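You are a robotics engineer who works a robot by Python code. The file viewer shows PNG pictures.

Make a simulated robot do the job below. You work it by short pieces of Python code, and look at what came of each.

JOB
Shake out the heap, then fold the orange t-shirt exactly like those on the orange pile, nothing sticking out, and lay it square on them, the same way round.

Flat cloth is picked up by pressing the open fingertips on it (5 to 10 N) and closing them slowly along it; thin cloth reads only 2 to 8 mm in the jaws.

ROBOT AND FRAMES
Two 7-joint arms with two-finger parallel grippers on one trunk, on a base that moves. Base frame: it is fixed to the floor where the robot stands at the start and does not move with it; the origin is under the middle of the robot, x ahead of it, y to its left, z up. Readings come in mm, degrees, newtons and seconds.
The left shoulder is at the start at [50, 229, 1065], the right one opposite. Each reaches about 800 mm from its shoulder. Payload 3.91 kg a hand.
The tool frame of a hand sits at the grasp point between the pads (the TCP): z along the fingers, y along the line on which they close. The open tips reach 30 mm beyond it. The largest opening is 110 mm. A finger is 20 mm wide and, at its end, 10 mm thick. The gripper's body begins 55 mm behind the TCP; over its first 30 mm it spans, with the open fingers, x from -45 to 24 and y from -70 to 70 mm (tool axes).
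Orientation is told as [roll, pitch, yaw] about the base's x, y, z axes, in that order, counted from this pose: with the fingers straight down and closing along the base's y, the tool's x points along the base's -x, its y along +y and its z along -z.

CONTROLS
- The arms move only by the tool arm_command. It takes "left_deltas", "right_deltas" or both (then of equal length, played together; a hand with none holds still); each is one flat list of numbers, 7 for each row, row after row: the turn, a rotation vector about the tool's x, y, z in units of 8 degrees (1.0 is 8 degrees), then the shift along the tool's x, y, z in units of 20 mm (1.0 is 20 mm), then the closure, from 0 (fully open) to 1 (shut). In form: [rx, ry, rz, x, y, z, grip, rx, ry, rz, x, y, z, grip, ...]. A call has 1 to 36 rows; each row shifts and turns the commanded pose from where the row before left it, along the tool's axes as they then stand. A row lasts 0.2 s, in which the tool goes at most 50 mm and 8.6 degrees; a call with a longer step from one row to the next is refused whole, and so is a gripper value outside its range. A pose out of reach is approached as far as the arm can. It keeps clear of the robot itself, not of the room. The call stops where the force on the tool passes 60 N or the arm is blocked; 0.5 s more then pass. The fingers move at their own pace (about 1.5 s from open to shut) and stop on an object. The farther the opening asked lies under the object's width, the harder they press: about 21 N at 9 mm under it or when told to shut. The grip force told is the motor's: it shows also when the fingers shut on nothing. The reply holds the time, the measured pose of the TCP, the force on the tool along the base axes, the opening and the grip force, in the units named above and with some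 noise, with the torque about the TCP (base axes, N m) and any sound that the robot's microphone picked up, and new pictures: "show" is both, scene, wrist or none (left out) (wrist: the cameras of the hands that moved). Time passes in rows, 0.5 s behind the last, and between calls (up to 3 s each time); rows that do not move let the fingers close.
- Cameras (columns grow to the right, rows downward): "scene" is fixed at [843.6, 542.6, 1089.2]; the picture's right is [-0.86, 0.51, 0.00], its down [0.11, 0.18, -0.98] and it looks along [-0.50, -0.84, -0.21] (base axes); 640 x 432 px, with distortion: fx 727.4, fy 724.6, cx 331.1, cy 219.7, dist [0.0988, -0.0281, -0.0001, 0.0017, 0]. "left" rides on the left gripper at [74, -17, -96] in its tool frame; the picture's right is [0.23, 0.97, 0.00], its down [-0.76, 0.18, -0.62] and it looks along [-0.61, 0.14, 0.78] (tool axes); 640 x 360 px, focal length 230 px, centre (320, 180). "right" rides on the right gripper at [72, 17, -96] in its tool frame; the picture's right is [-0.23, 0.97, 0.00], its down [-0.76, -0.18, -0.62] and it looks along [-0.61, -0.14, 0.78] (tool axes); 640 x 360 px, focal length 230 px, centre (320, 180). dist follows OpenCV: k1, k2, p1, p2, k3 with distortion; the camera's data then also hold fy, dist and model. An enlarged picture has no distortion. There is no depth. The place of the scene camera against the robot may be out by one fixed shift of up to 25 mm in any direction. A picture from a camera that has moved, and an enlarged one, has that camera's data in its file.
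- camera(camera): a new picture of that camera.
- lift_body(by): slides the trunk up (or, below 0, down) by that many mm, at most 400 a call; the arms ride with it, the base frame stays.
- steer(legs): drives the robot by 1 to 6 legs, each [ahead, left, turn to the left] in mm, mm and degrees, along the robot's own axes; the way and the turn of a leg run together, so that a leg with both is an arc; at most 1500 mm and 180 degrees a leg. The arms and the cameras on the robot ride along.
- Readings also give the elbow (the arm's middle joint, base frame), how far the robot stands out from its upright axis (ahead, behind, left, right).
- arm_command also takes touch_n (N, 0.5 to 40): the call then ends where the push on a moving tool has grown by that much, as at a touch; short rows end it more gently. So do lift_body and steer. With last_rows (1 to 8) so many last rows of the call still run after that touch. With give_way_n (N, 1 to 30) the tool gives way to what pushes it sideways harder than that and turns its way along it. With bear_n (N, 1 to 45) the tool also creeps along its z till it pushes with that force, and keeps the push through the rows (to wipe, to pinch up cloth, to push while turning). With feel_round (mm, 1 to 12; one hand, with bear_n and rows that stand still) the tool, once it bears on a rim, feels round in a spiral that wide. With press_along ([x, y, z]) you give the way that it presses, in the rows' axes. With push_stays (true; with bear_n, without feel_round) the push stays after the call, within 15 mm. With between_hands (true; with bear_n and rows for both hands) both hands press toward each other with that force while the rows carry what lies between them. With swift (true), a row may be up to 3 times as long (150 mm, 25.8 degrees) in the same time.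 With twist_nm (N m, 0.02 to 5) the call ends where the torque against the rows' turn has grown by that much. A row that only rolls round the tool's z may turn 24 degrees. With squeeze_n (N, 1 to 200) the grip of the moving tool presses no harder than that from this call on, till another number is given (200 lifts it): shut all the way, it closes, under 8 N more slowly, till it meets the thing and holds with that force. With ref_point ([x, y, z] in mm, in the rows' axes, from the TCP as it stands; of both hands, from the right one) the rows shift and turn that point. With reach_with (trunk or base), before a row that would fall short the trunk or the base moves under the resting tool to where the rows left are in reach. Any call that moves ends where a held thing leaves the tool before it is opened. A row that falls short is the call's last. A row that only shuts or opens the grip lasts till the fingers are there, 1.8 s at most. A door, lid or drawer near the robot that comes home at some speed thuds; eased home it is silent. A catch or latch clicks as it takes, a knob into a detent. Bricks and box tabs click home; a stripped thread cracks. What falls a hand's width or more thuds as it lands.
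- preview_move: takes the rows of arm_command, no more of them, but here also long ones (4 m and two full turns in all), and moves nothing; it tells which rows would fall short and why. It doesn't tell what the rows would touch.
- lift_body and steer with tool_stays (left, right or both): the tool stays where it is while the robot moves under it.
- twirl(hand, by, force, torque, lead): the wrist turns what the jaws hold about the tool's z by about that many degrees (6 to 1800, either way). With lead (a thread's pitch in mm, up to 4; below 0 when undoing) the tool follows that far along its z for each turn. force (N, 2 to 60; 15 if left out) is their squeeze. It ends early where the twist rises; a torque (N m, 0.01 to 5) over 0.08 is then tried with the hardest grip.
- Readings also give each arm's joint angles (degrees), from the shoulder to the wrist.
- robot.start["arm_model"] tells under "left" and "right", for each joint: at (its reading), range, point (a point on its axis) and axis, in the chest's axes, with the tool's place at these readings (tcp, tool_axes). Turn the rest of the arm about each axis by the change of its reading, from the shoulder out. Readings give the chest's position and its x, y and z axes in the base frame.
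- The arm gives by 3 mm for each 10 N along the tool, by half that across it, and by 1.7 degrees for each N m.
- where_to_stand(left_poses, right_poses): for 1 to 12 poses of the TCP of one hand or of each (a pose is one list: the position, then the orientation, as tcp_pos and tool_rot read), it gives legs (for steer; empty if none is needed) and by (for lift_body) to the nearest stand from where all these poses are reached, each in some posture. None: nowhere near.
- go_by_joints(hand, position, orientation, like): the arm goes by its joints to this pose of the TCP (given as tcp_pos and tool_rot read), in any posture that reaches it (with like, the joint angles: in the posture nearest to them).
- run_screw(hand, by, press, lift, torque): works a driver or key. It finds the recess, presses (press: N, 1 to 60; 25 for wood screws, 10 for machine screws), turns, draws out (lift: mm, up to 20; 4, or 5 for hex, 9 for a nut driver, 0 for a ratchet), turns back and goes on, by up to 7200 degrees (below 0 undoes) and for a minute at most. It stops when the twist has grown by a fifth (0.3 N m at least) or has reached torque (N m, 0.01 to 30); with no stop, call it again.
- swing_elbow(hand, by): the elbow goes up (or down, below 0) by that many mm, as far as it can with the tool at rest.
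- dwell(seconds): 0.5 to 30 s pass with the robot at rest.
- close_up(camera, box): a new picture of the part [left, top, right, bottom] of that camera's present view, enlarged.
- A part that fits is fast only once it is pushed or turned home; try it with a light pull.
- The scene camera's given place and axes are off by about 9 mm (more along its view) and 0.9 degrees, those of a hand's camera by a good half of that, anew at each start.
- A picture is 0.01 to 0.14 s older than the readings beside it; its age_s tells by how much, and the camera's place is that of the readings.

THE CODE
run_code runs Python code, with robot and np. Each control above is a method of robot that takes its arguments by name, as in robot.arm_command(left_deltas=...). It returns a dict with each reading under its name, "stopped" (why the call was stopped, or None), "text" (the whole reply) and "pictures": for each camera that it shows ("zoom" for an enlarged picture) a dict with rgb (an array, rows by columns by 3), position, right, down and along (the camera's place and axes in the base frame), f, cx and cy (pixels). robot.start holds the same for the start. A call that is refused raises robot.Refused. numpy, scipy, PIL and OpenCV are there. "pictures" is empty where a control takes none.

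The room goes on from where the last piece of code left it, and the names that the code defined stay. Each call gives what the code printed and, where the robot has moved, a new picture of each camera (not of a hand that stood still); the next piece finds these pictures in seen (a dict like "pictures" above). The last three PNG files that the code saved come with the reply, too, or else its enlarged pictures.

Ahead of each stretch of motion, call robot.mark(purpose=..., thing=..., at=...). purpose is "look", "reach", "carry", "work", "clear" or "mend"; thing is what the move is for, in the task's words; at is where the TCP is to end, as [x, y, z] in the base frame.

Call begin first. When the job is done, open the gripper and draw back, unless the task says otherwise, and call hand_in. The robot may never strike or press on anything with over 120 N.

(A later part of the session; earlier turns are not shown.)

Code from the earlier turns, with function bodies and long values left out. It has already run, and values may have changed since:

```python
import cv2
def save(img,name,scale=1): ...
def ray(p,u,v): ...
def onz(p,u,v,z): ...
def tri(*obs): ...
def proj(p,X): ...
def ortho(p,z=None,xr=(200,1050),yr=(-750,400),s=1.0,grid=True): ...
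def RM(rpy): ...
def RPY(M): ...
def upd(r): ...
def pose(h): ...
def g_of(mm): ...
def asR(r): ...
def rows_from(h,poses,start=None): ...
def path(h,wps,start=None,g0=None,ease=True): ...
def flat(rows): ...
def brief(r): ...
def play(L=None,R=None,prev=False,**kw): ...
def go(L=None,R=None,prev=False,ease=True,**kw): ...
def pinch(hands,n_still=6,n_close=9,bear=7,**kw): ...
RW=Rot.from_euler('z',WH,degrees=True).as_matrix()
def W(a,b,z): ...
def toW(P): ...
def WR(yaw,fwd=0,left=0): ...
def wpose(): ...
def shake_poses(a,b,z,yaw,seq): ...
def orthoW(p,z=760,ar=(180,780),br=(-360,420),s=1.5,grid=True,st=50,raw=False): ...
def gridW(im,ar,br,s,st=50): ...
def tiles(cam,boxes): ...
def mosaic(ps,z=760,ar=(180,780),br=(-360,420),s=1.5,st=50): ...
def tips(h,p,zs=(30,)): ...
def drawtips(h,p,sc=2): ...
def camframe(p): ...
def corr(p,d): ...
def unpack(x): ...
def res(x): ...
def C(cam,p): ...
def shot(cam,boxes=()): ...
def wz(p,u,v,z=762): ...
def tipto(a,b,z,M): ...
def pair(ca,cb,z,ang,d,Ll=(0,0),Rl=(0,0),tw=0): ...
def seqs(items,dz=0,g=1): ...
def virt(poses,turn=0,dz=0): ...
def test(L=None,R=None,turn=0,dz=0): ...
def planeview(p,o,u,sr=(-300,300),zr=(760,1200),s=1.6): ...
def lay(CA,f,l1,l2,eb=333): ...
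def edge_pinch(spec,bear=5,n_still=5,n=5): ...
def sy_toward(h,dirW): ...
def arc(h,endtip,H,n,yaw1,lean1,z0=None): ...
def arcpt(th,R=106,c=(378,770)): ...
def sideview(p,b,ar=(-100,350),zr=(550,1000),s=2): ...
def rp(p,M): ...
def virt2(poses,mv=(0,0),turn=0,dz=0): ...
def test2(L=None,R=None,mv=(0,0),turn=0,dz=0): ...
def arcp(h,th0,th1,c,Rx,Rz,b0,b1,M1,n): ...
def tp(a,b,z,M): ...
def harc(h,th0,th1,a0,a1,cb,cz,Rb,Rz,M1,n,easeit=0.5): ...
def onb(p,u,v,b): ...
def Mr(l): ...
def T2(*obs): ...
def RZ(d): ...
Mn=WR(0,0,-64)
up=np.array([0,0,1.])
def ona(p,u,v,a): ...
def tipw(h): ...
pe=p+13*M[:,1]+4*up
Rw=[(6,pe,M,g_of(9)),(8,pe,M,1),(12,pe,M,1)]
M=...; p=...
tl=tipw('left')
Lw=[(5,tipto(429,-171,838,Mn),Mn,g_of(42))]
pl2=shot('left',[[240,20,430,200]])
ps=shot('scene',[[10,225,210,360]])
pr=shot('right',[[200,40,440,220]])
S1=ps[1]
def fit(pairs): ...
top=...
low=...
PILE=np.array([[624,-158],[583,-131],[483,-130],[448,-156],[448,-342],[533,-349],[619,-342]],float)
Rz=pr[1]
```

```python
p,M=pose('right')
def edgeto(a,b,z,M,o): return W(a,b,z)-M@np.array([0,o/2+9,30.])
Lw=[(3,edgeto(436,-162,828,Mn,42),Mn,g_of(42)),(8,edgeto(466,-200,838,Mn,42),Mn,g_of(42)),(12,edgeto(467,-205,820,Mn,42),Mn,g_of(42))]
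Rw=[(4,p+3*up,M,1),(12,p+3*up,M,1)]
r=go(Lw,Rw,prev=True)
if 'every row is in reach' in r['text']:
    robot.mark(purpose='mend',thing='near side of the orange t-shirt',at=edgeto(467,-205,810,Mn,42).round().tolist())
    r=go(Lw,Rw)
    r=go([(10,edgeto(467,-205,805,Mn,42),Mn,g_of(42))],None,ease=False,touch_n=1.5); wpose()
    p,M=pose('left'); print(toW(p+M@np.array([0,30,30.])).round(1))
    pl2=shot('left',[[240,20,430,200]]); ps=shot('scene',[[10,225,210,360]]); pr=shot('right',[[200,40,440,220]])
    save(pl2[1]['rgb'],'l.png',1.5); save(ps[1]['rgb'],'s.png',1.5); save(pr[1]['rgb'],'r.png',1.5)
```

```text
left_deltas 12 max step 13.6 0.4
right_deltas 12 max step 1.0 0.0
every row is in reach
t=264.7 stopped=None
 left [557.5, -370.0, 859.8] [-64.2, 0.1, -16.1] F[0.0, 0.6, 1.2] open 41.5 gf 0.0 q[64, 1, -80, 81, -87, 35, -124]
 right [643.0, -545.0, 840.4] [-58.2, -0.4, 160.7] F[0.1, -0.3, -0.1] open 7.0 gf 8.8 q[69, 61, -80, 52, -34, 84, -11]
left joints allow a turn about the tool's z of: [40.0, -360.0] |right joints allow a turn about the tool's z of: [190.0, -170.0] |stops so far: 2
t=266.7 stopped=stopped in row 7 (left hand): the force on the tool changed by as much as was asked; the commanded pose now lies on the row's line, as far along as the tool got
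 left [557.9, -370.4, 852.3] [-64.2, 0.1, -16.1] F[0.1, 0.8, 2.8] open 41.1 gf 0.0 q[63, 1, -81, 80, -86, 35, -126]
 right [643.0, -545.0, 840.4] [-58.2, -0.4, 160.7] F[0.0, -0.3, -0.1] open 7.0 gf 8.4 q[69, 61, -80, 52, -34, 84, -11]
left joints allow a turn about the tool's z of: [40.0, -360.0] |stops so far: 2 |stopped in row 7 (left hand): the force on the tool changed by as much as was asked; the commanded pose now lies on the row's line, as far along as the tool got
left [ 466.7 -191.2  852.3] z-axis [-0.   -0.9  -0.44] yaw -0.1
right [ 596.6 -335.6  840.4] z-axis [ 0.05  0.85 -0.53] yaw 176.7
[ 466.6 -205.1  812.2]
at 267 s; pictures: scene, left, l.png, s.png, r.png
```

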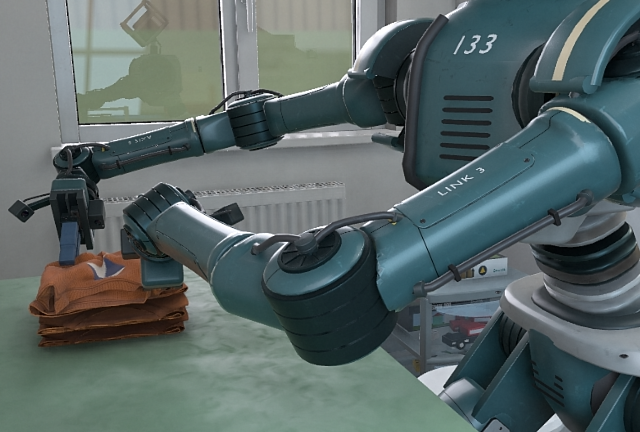

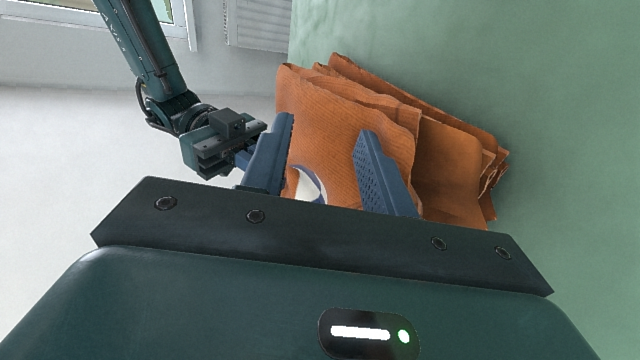

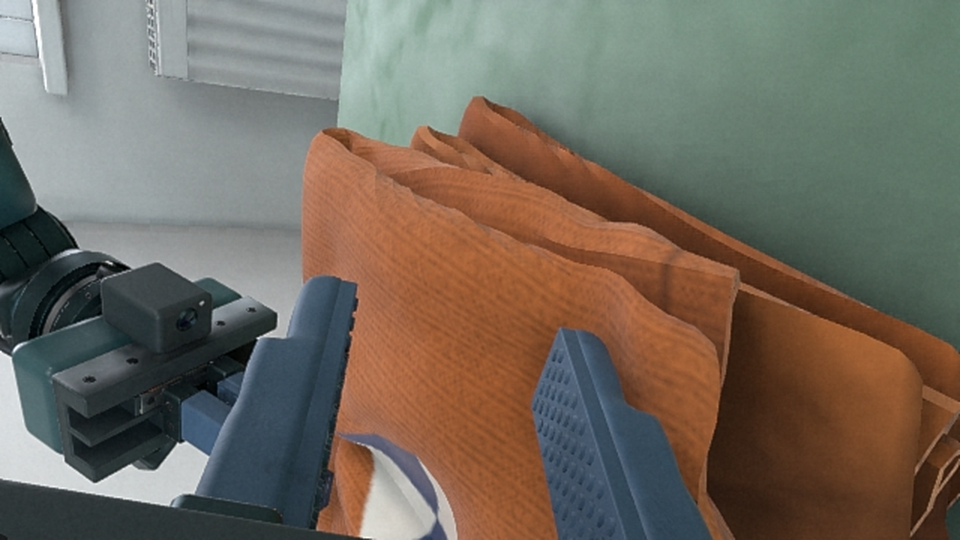

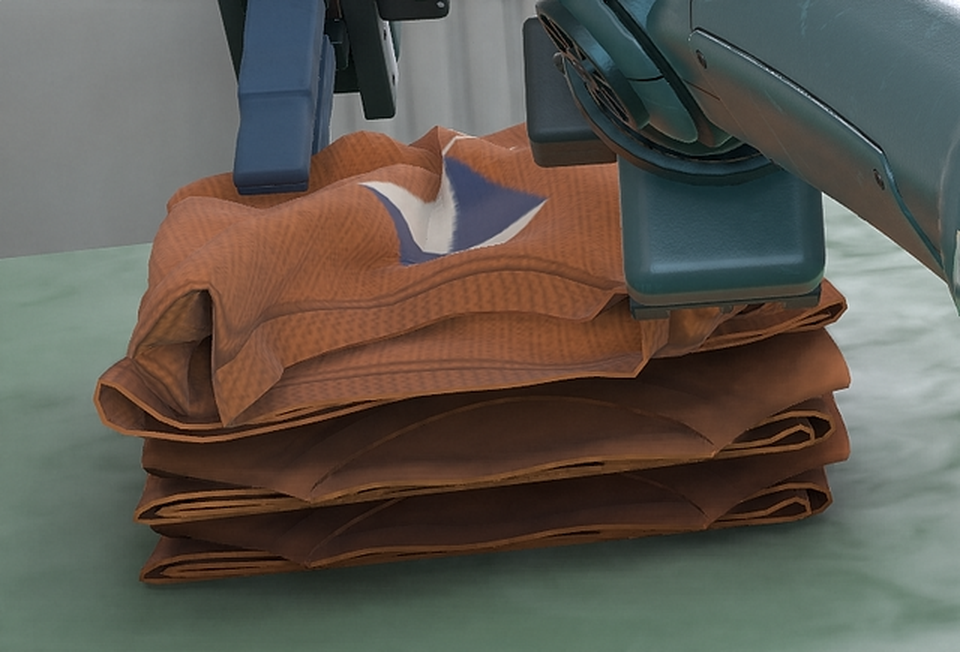

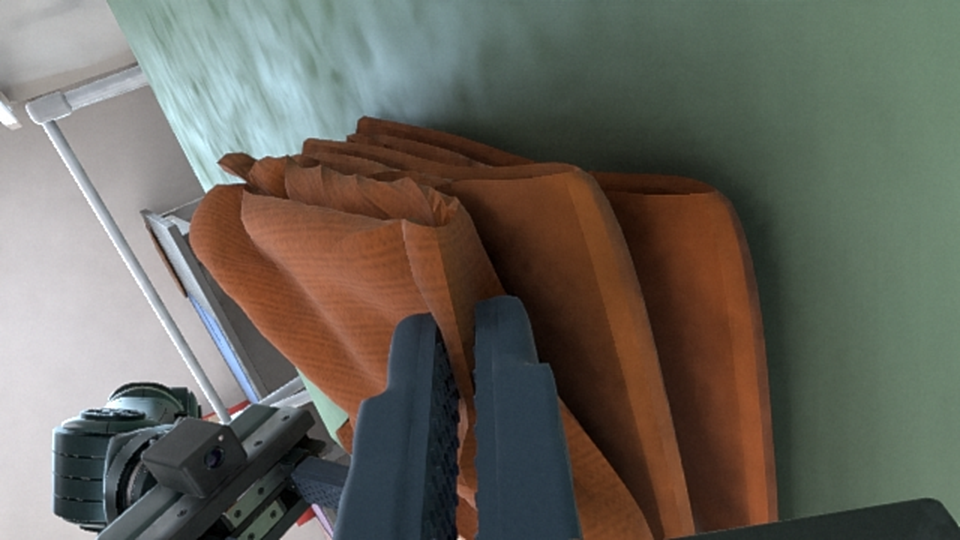

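```python
Z=pl2[1]
print('hem corner',[wz(Z,738/1.5,275/1.5,z).tolist() for z in(798,803)],'pile sh',[wz(Z,918/1.5,362/1.5,z).tolist() for z in(788,792)],'sh',[wz(Z,715/1.5,345/1.5,z).tolist() for z in(810,815)])
pL,ML=pose('left'); p,M=pose('right')
Lw=[(9,pL+RW@np.array([-2,22,0.]),ML,None)]
Rw=[(9,p+RW@np.array([3,-20,1.]),M,1)]
robot.mark(purpose='mend',thing='orange t-shirt square on the pile',at=Lw[-1][1].round().tolist())
r=go(Lw,Rw); wpose()
pl2=shot('left',[[240,20,430,200]]); ps=shot('scene',[[10,225,210,360]]); pr=shot('right',[[200,40,440,220]])
save(pl2[1]['rgb'],'l.png',1.5); save(ps[1]['rgb'],'s.png',1.5); save(pr[1]['rgb'],'r.png',1.5)
```

```text
hem corner [[437.5, -191.9, 798.0], [435.9, -188.2, 803.0]] pile sh [[437.3, -160.2, 788.0], [436.1, -158.5, 792.0]] sh [[445.3, -180.6, 810.0], [443.1, -177.0, 815.0]]
t=268.7 stopped=None
 left [561.5, -349.1, 852.4] [-64.2, 0.1, -16.1] F[0.0, 0.1, 1.4] open 41.5 gf 0.1 q[63, 5, -80, 84, -86, 35, -125]
 right [640.5, -564.8, 841.2] [-58.2, -0.4, 160.7] F[-0.1, 0.6, -0.1] open 7.0 gf 8.6 q[69, 60, -79, 46, -35, 88, -13]
left joints allow a turn about the tool's z of: [40.0, -360.0] |right joints allow a turn about the tool's z of: [190.0, -160.0] |stops so far: 2
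left [ 464.3 -169.7  852.4] z-axis [-0.   -0.9  -0.44] yaw -0.1
right [ 599.7 -355.3  841.2] z-axis [ 0.05  0.85 -0.53] yaw 176.7
at 270 s; pictures: scene, right, left, l.png, s.png, r.png
```

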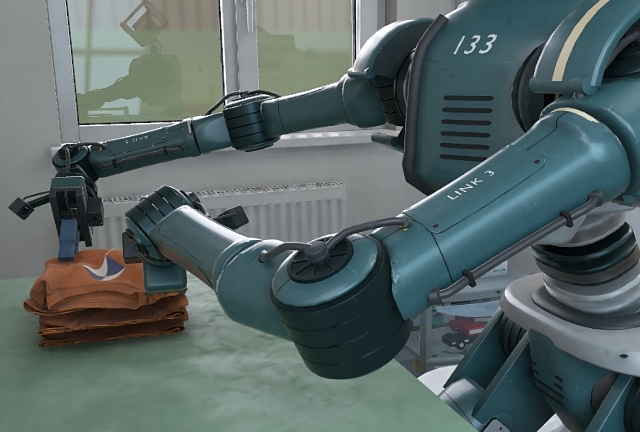

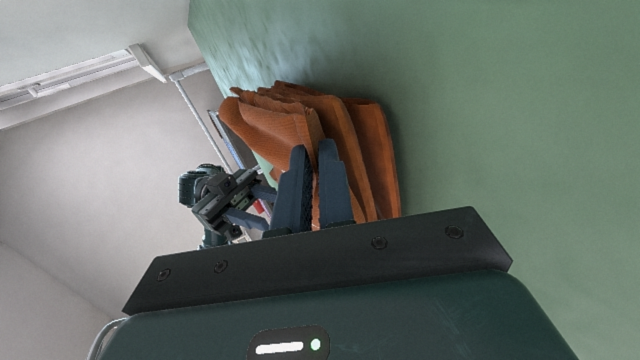

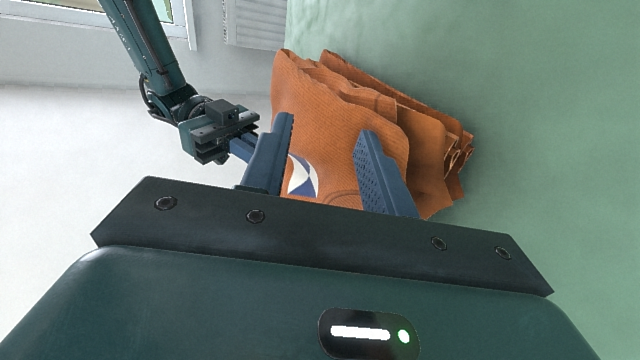

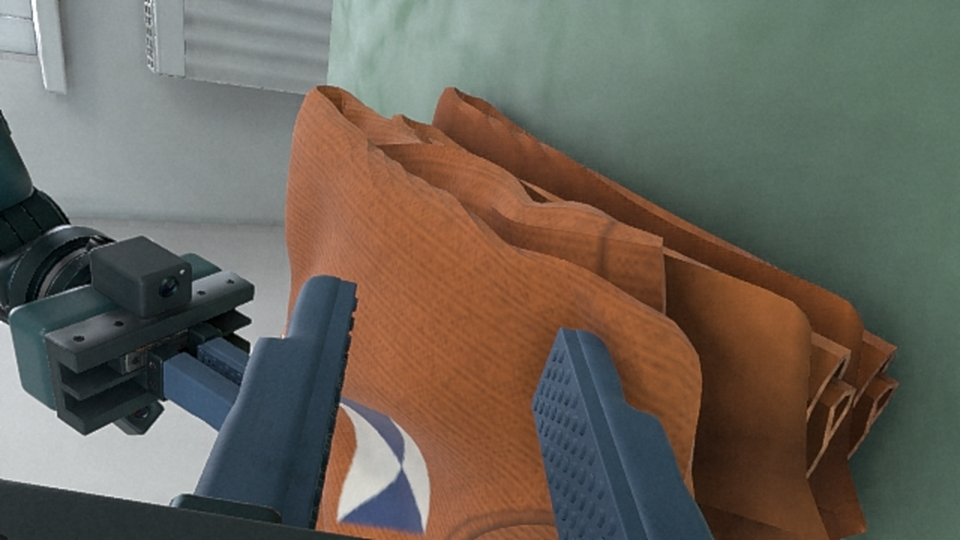

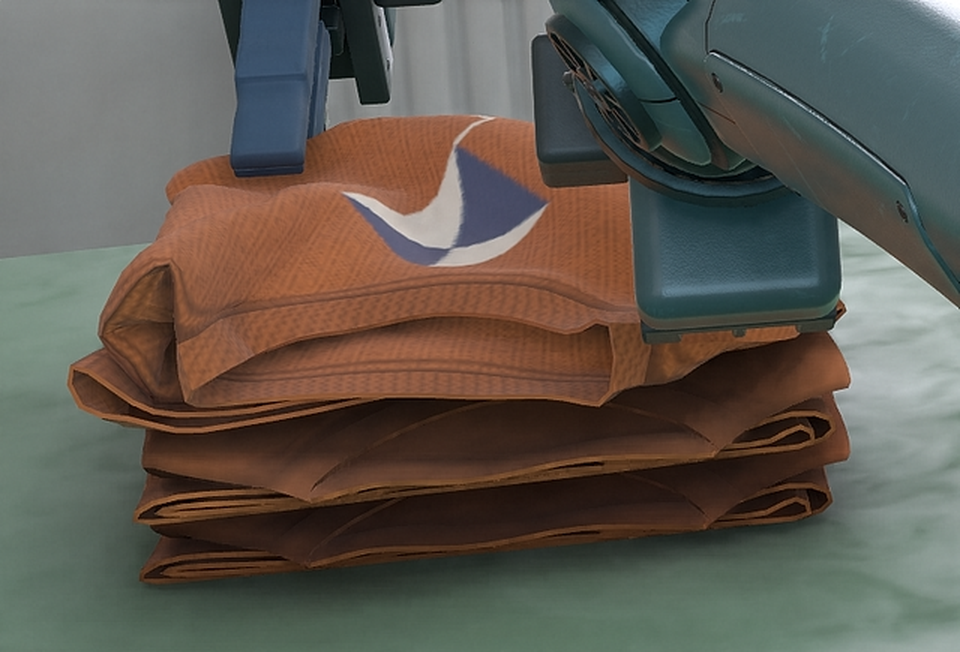

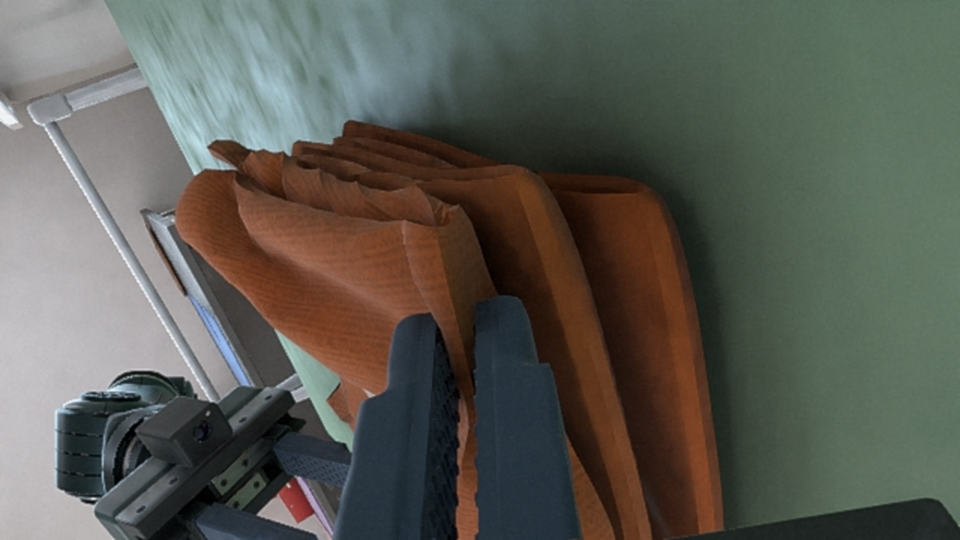

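```python
pL,ML=pose('left')
M4=WR(92,0,-58)
Lw=[(3,pL+22*up,ML,g_of(38)),(17,tipto(525,-72,965,M4),M4,g_of(2))]
r=go(Lw,None,prev=True)
if 'every row is in reach' in r['text']:
    robot.mark(purpose='mend',thing='collar of the orange t-shirt',at=Lw[-1][1].round().tolist())
    r=go(Lw,None); wpose()
    pl=shot('left',[[200,0,440,135]]); ps=shot('scene',[[10,225,210,360]]); pr=shot('right',[[200,40,440,220]])
    save(pl[1]['rgb'],'l.png',1.5); save(ps[1]['rgb'],'s.png',1.5)
    def withpile(im,ar=(400,660),br=(-400,-60),s=3):
        im=np.ascontiguousarray(im).astype(np.uint8)
        P=PILE@top[0].T+top[1]
        cv2.polylines(im,[np.c_[(br[1]-P[:,1])*s,(ar[1]-P[:,0])*s].astype(np.int32)],True,(0,255,255),1)
        return im
    save(withpile(mosaic([pl[0],pl[1]],z=815,ar=(400,660),br=(-400,-60),s=3,st=20)),'m.png')
```

```text
left_deltas 17 max step 17.6 6.6
every row is in reach
t=273.6 stopped=None
 left [654.0, -246.7, 981.1] [3.0, 57.8, 77.8] F[0.1, 0.7, 0.5] open 0.0 gf 16.4 q[81, 20, -74, 87, -68, 53, -36]
 right [640.4, -564.9, 840.9] [-58.2, -0.4, 160.7] F[-0.1, 0.4, -0.1] open 7.0 gf 9.4 q[69, 60, -79, 46, -35, 88, -13]
left joints allow a turn about the tool's z of: [140.0, -280.0] |stops so far: 2
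left [525.  -45.8 981.1] z-axis [ 0.   -0.85 -0.53] yaw 93.8
right [ 599.6 -355.4  840.9] z-axis [ 0.05  0.85 -0.53] yaw 176.7
at 274 s; pictures: scene, left, l.png, s.png, m.png
```

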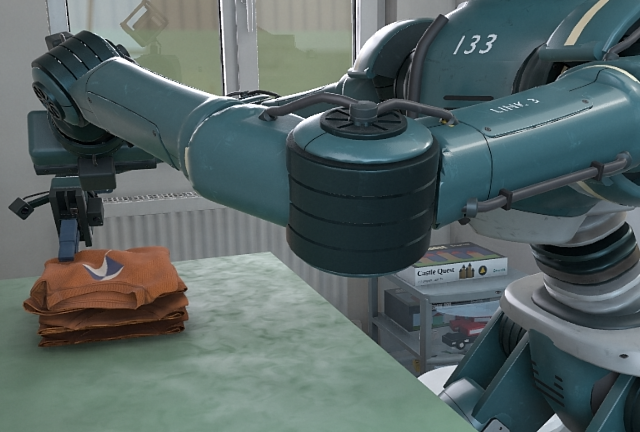

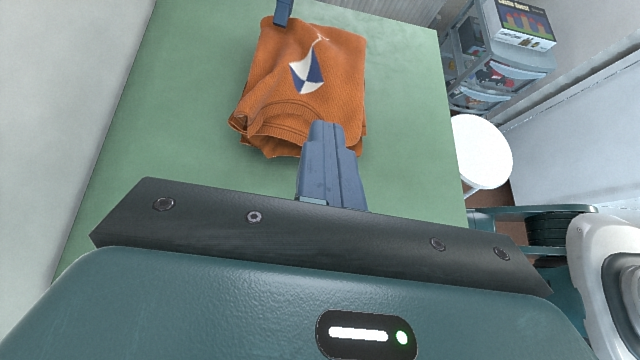

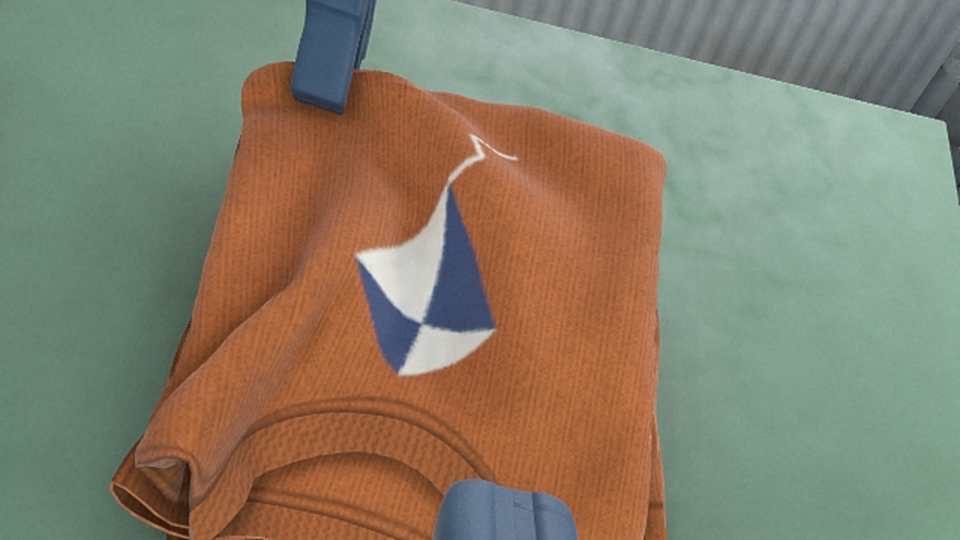

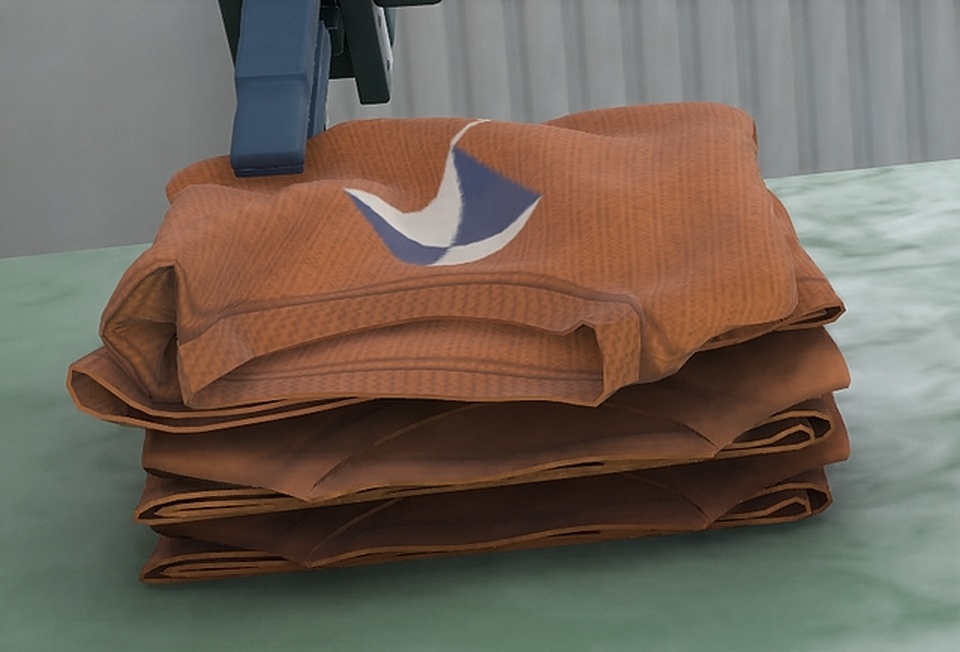

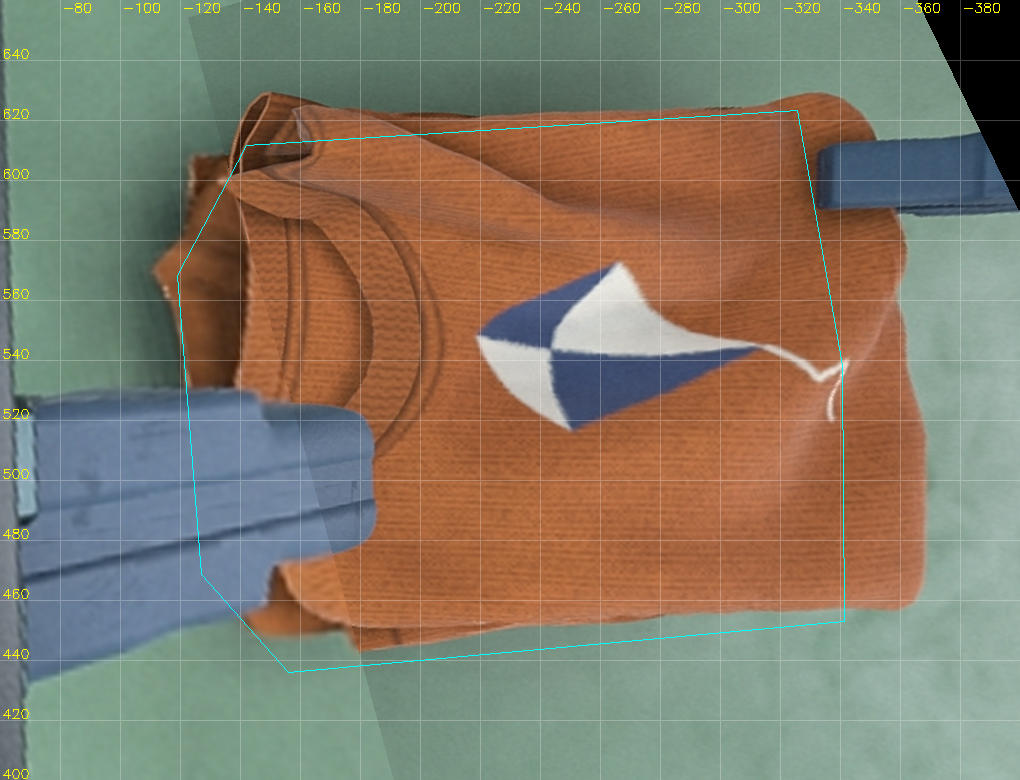

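```python
p,M=pose('right')
Mv=WR(-178,0,15)
Rw=[(3,p-5*M[:,1],M,g_of(20)),(4,p-5*M[:,1],M,g_of(21)),(8,p-5*M[:,1]-33*M[:,2]+0*up,M,g_of(21)),(12,tipto(596,-372,885,Mr(45)),Mr(45),g_of(21)),(19,tipto(585,-335,950,Mv),Mv,g_of(21))]
M5=WR(92,0,-50)
def lowedge(a,b,z,M): return W(a,b,z)-M@np.array([-10,0,30.])
Lw=[(6,None,None,None),(15,lowedge(482,-198,845,M5),M5,g_of(2)),(19,lowedge(482,-205,820,M5),M5,g_of(2))]
r=go(Lw,Rw,prev=True)
if 'every row is in reach' in r['text']:
    robot.mark(purpose='mend',thing='near shoulder of the orange t-shirt',at=lowedge(482,-205,808,M5).round().tolist())
    r=go(Lw,Rw)
    r=go([(11,lowedge(482,-205,802,M5),M5,g_of(2))],None,ease=False,touch_n=3); wpose()
    p,M=pose('left'); print(toW(p+M@np.array([-10,0,30.])).round(1))
    pl=shot('left'); ps=shot('scene',[[10,225,210,360]]); pr=shot('right')
    save(ps[1]['rgb'],'s.png',1.5)
    save(withpile(mosaic([pr[0]],z=815,ar=(400,660),br=(-400,-60),s=3,st=20)),'mr.png')
    save(withpile(mosaic([pl[0]],z=805,ar=(400,660),br=(-400,-60),s=3,st=20)),'ml.png')
```

```text
left_deltas 19 max step 28.1 0.9
right_deltas 19 max step 17.1 4.3
every row is in reach
t=277.9 stopped=None
 left [573.1, -373.1, 846.8] [2.5, 50.1, 77.1] F[0.1, 0.8, 0.8] open 0.0 gf 16.3 q[76, -3, -91, 74, -82, 40, -26]
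 right [630.3, -549.0, 979.7] [-14.8, 0.4, 166.0] F[-0.2, -0.3, -0.3] open 20.1 gf 0.1 q[100, 62, -86, 74, -75, 99, 18]
left joints allow a turn about the tool's z of: [140.0, -280.0] |right joints allow a turn about the tool's z of: [150.0, -190.0] |stops so far: 2
t=280.2 stopped=stopped in row 9 (left hand): the force on the tool changed by as much as was asked; the commanded pose now lies on the row's line, as far along as the tool got
 left [573.2, -372.3, 836.5] [2.4, 50.2, 77.1] F[-0.1, 0.2, 2.9] open 0.0 gf 16.2 q[75, -3, -91, 74, -82, 39, -27]
 right [630.0, -549.1, 979.5] [-14.9, 0.4, 166.0] F[0.0, -0.2, -0.3] open 20.1 gf 0.0 q[100, 62, -86, 74, -75, 99, 18]
left joints allow a turn about the tool's z of: [140.0, -280.0] |stops so far: 2 |stopped in row 9 (left hand): the force on the tool changed by as much as was asked; the commanded pose now lies on the row's line, as far along as the tool got
left [ 481.9 -188.8  836.5] z-axis [-0.   -0.77 -0.64] yaw 93.1
right [ 585.2 -343.1  979.5] z-axis [-0.    0.26 -0.97] yaw -178.0
[ 481.5 -205.5  809.6]
at 280 s; pictures: scene, right, left, s.png, mr.png, ml.png
```

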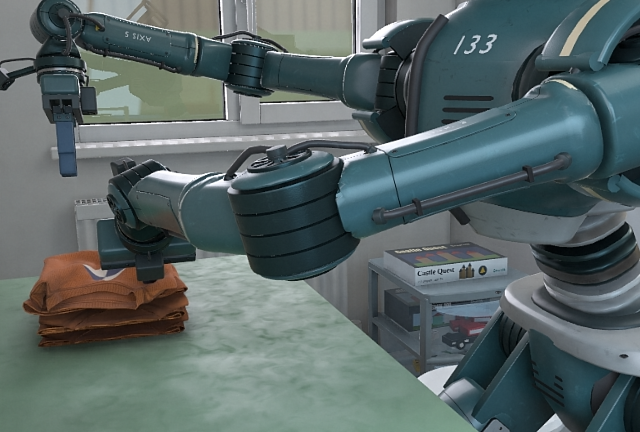

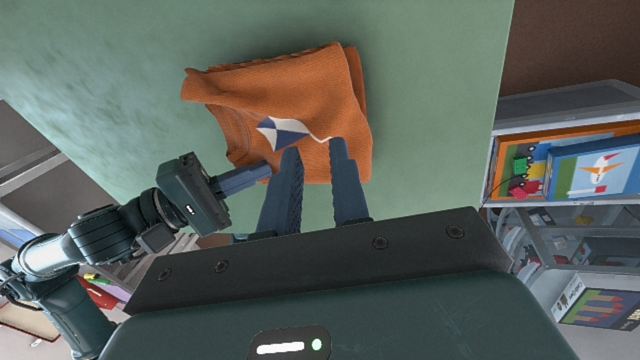

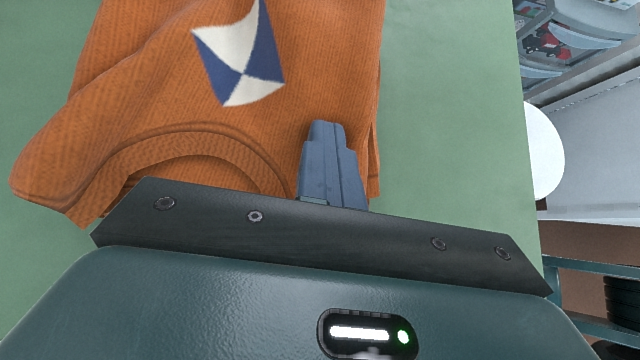

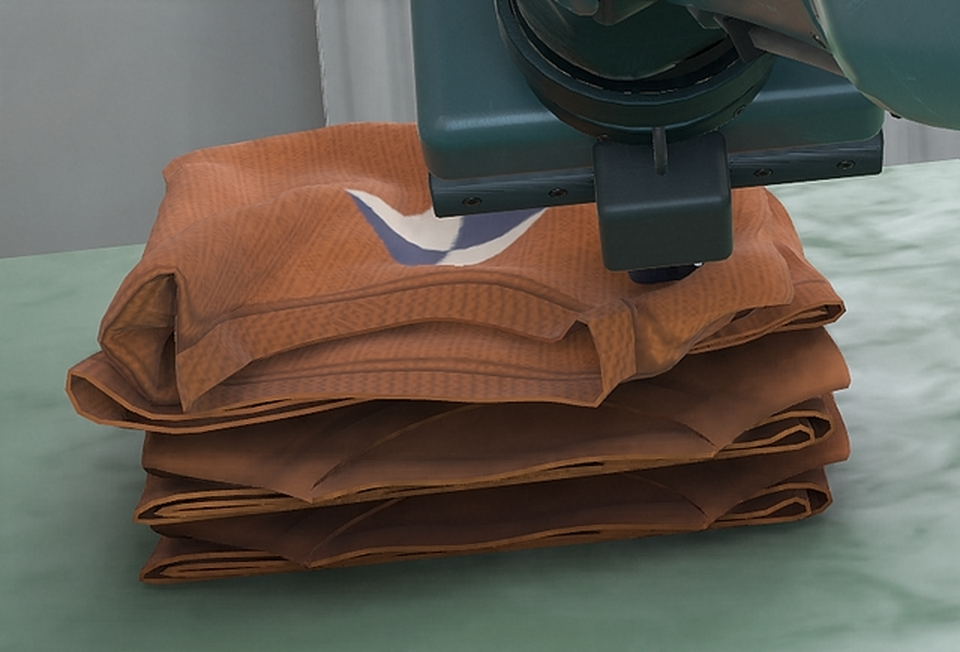

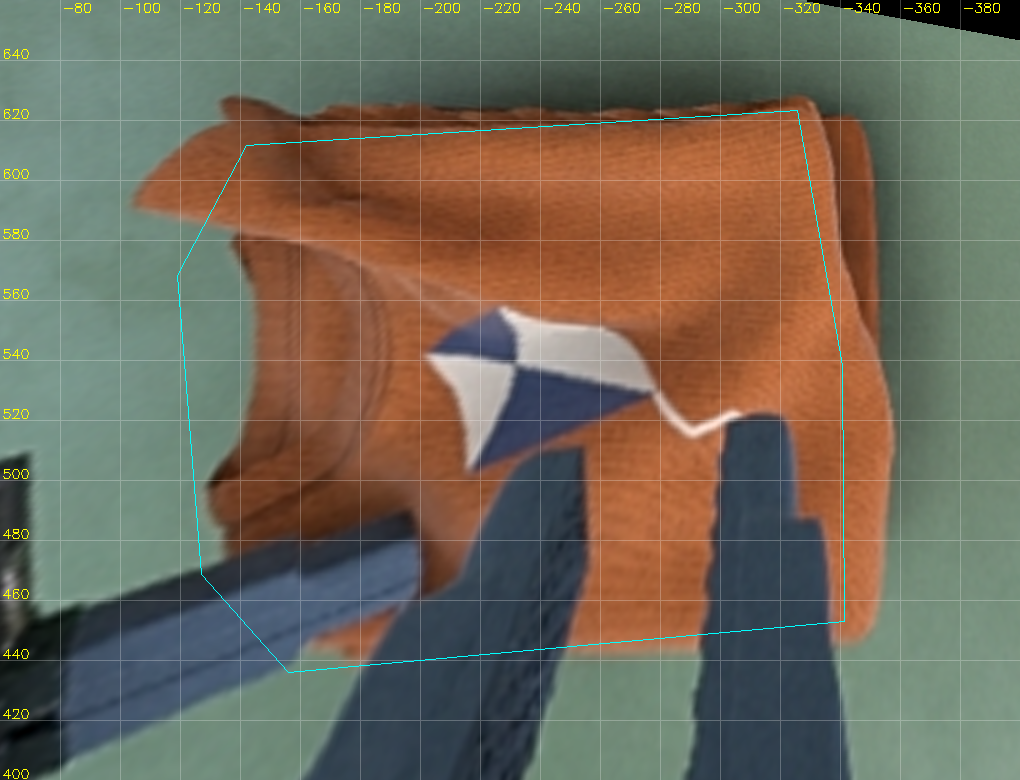

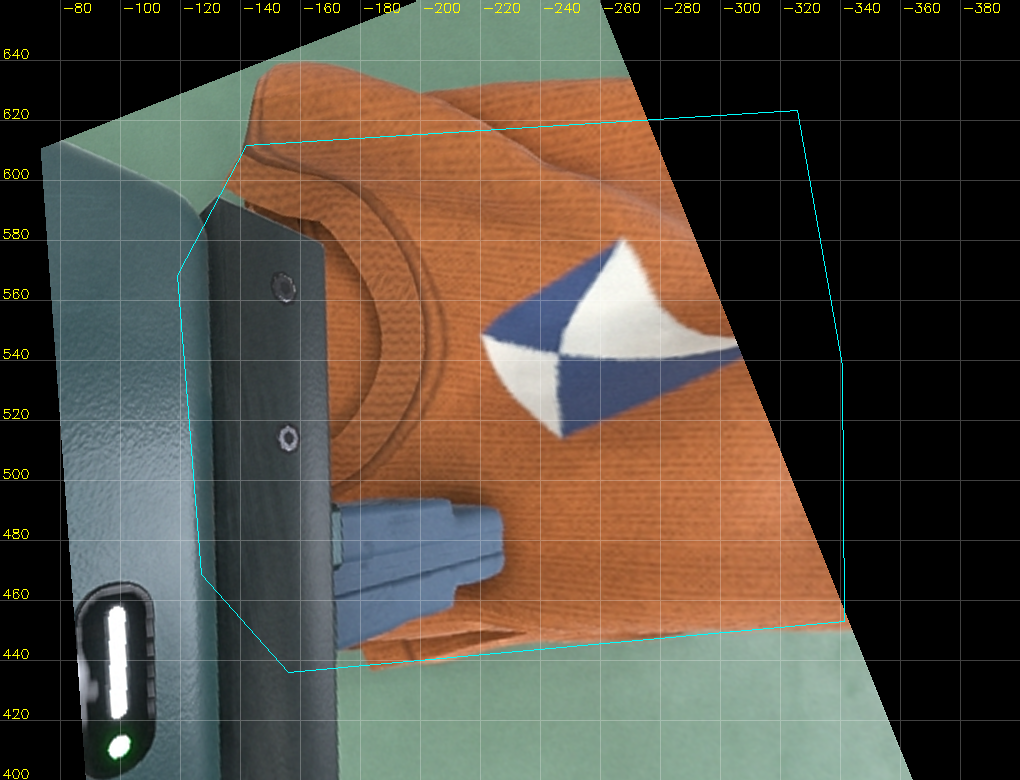

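```python
pr=shot('right',[[160,20,400,200],[300,30,400,190]])
save(pr[1]['rgb'],'r.png',1.5); save(np.rot90(pr[2]['rgb']),'r2.png',2)
print(toW(pr[0]['position']), pr[2]['rgb'].shape)
```

```text
[ 663.20927482 -383.24618062 1072.72124113] (360, 640, 3)
at 280 s; pictures: r.png, r2.png
```

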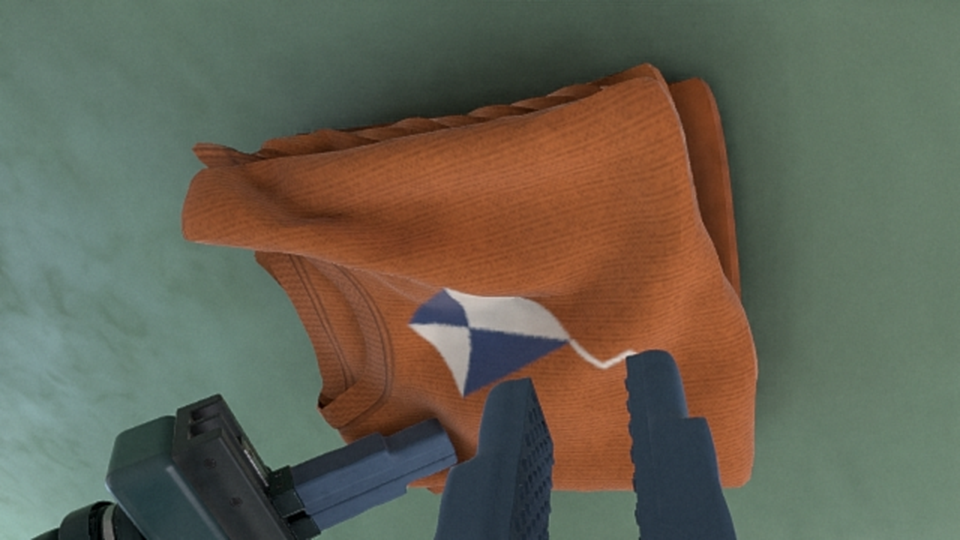

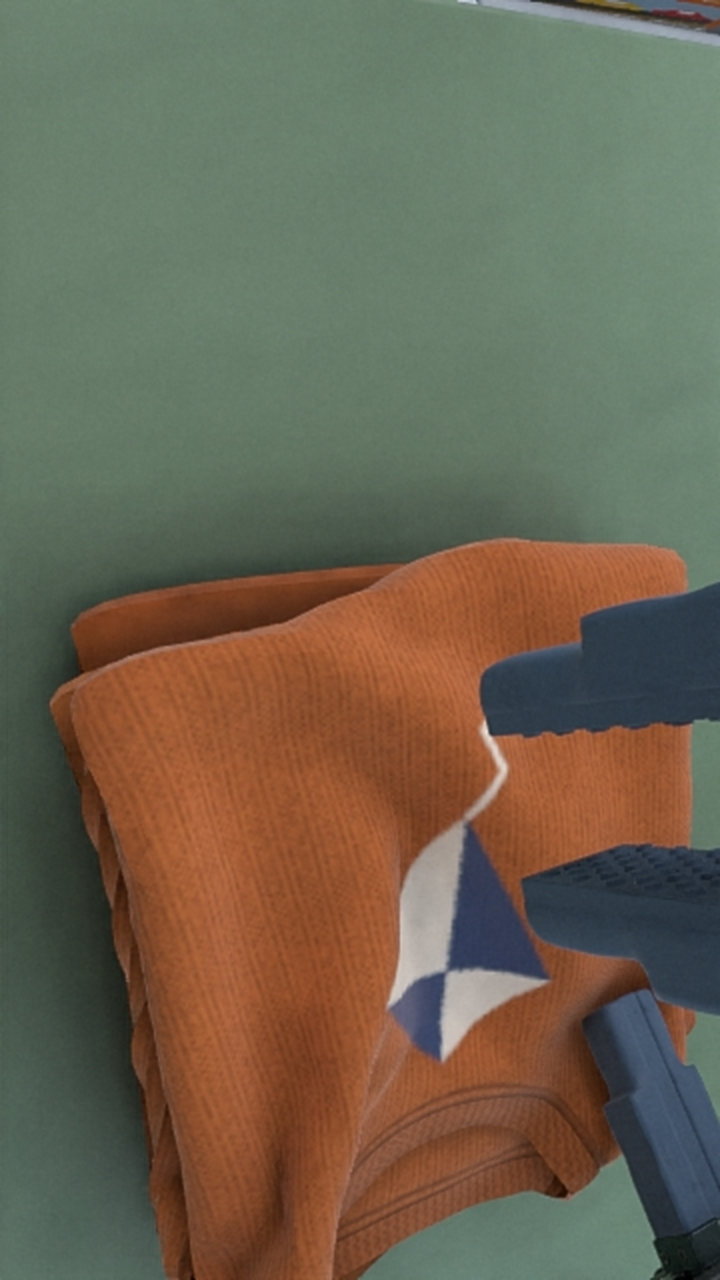

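```python
p,M=pose('left')
M6=RZ(2)@M
e=toW(p+M@np.array([-10,0,30.]))
Lw=[(2,p,M,None),(10,lowedge(e[0]-12,e[1]+13,e[2],M6),M6,None)]
robot.mark(purpose='mend',thing='orange t-shirt square on the pile',at=Lw[-1][1].round().tolist())
dn=(M.T@np.array([0,0,-1.])).round(3).tolist()
r=go(Lw,None,bear_n=3.5,press_along=dn); wpose()
p,M=pose('left'); print(toW(p+M@np.array([-10,0,30.])).round(1))
pl=shot('left'); ps=shot('scene',[[10,225,210,360]]); pr=shot('right',[[160,20,400,200]])
save(ps[1]['rgb'],'s.png',1.5); save(pr[1]['rgb'],'r.png',1.5)
save(withpile(mosaic([pl[0]],z=805,ar=(400,660),br=(-400,-60),s=3,st=20)),'ml.png')
```

```text
t=282.5 stopped=None
 left [564.8, -356.6, 835.5] [1.9, 50.3, 78.9] F[1.1, -0.1, 3.6] open 0.0 gf 16.6 q[76, 0, -94, 81, -88, 35, -18]
 right [630.1, -549.1, 979.5] [-14.9, 0.4, 166.0] F[0.0, -0.4, -0.4] open 20.1 gf 0.0 q[100, 62, -86, 74, -75, 99, 18]
left joints allow a turn about the tool's z of: [150.0, -190.0] |stops so far: 2
left [ 469.5 -176.   835.5] z-axis [ 0.03 -0.77 -0.64] yaw 94.9
right [ 585.3 -343.   979.5] z-axis [-0.    0.26 -0.97] yaw -178.0
[ 469.9 -192.7  808.7]
at 282 s; pictures: scene, left, s.png, r.png, ml.png
```

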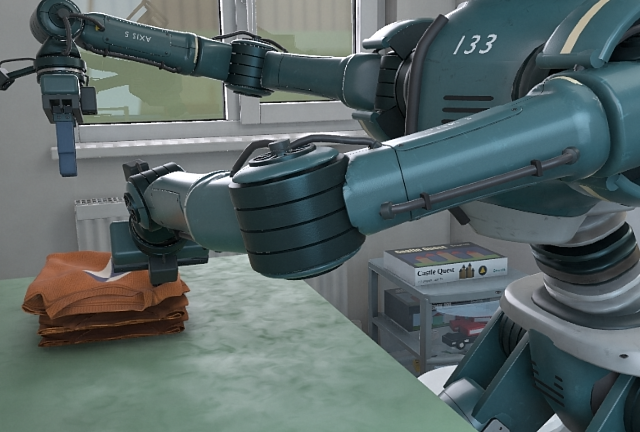

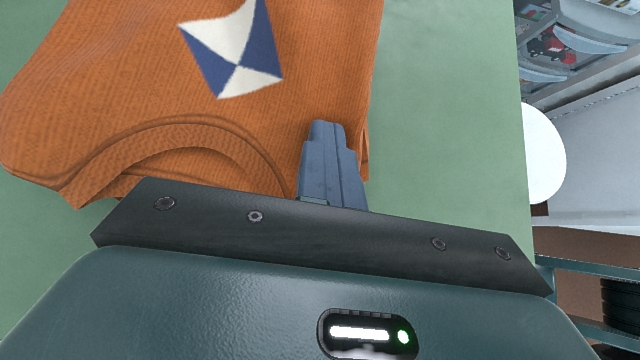

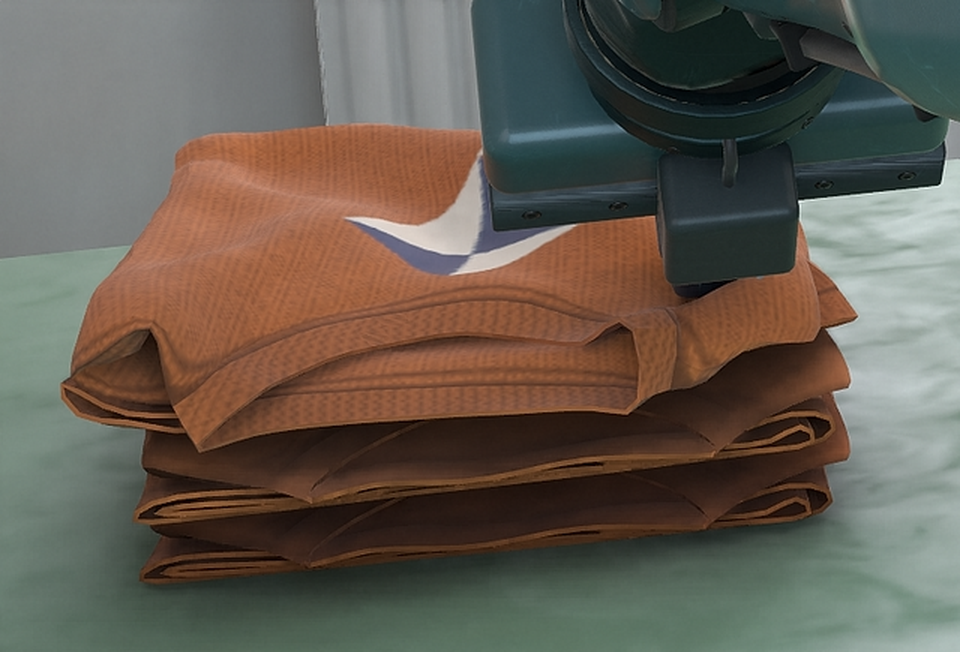

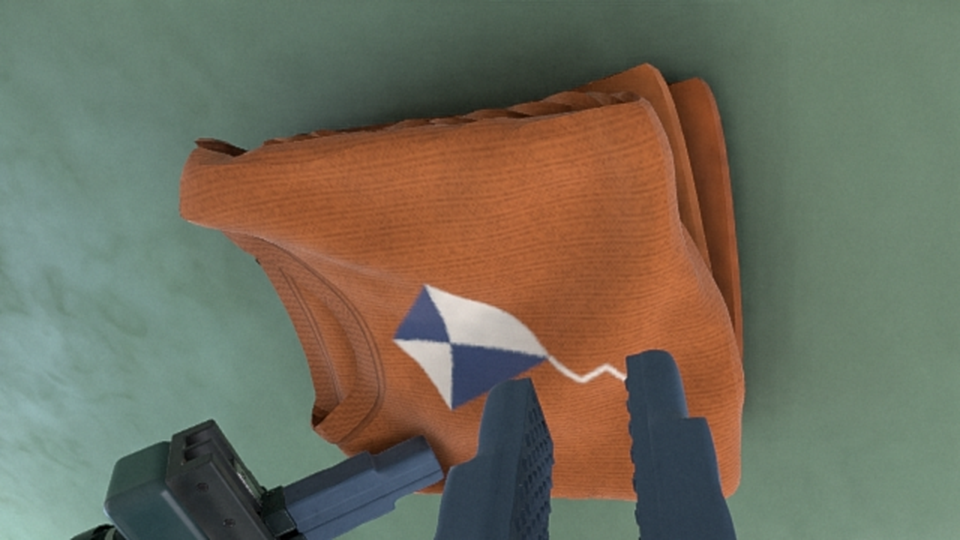

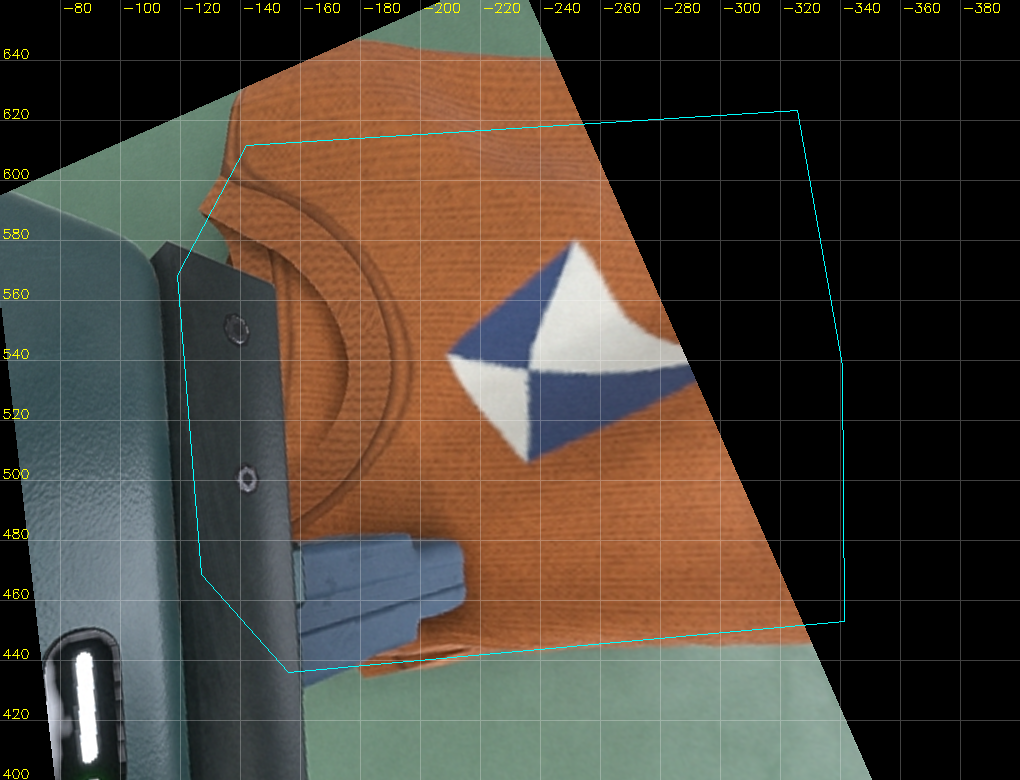

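```python
p,M=pose('left')
Lw=[(6,p+RW@np.array([-8,0,0.]),M,None),(16,None,None,None)]
Mp=WR(-175,0,0)
Rw=[(9,tipto(655,-215,880,Mp),Mp,g_of(36)),(16,tipto(656,-186,822,Mp),Mp,g_of(44))]
r=go(Lw,Rw,prev=True)
if 'every row is in reach' in r['text']:
    robot.mark(purpose='mend',thing='far side of the orange t-shirt, flush with the pile',at=Rw[-1][1].round().tolist())
    r=go(Lw,Rw); wpose()
    pl=shot('left'); ps=shot('scene',[[0,225,200,360]]); pr=shot('right',[[160,0,480,220]])
    save(ps[1]['rgb'],'s.png',1.5); save(pr[1]['rgb'],'r.png',1.5)
    p,M=pose('right')
    for sy in(-27,27):
        X=p+M@np.array([-10,sy,30.]); print(toW(X).round(1),(proj(ps[1],X)*1.5).round())
```

```text
left_deltas 16 max step 1.9 0.0
right_deltas 16 max step 24.7 1.7
every row is in reach
t=286.2 stopped=None
 left [558.0, -354.1, 835.4] [2.0, 50.2, 79.0] F[1.2, 0.2, 3.0] open 0.0 gf 16.5 q[77, 1, -94, 83, -90, 35, -15]
 right [741.2, -417.5, 852.6] [0.0, -0.1, 168.8] F[0.0, -0.3, -0.2] open 44.4 gf 0.1 q[89, 34, -93, 63, -89, 87, 30]
left joints allow a turn about the tool's z of: [150.0, -190.0] |right joints allow a turn about the tool's z of: [140.0, -200.0] |stops so far: 2
left [ 462.3 -175.5  835.4] z-axis [ 0.03 -0.77 -0.64] yaw 95.0
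right [ 655.9 -185.9  852.6] z-axis [-0. -0. -1.] yaw -175.2
[ 643.6 -159.9  822.6] [ 54. 330.]
[ 648.1 -213.7  822.6] [ 68. 272.]
at 286 s; pictures: scene, right, left, s.png, r.png
```

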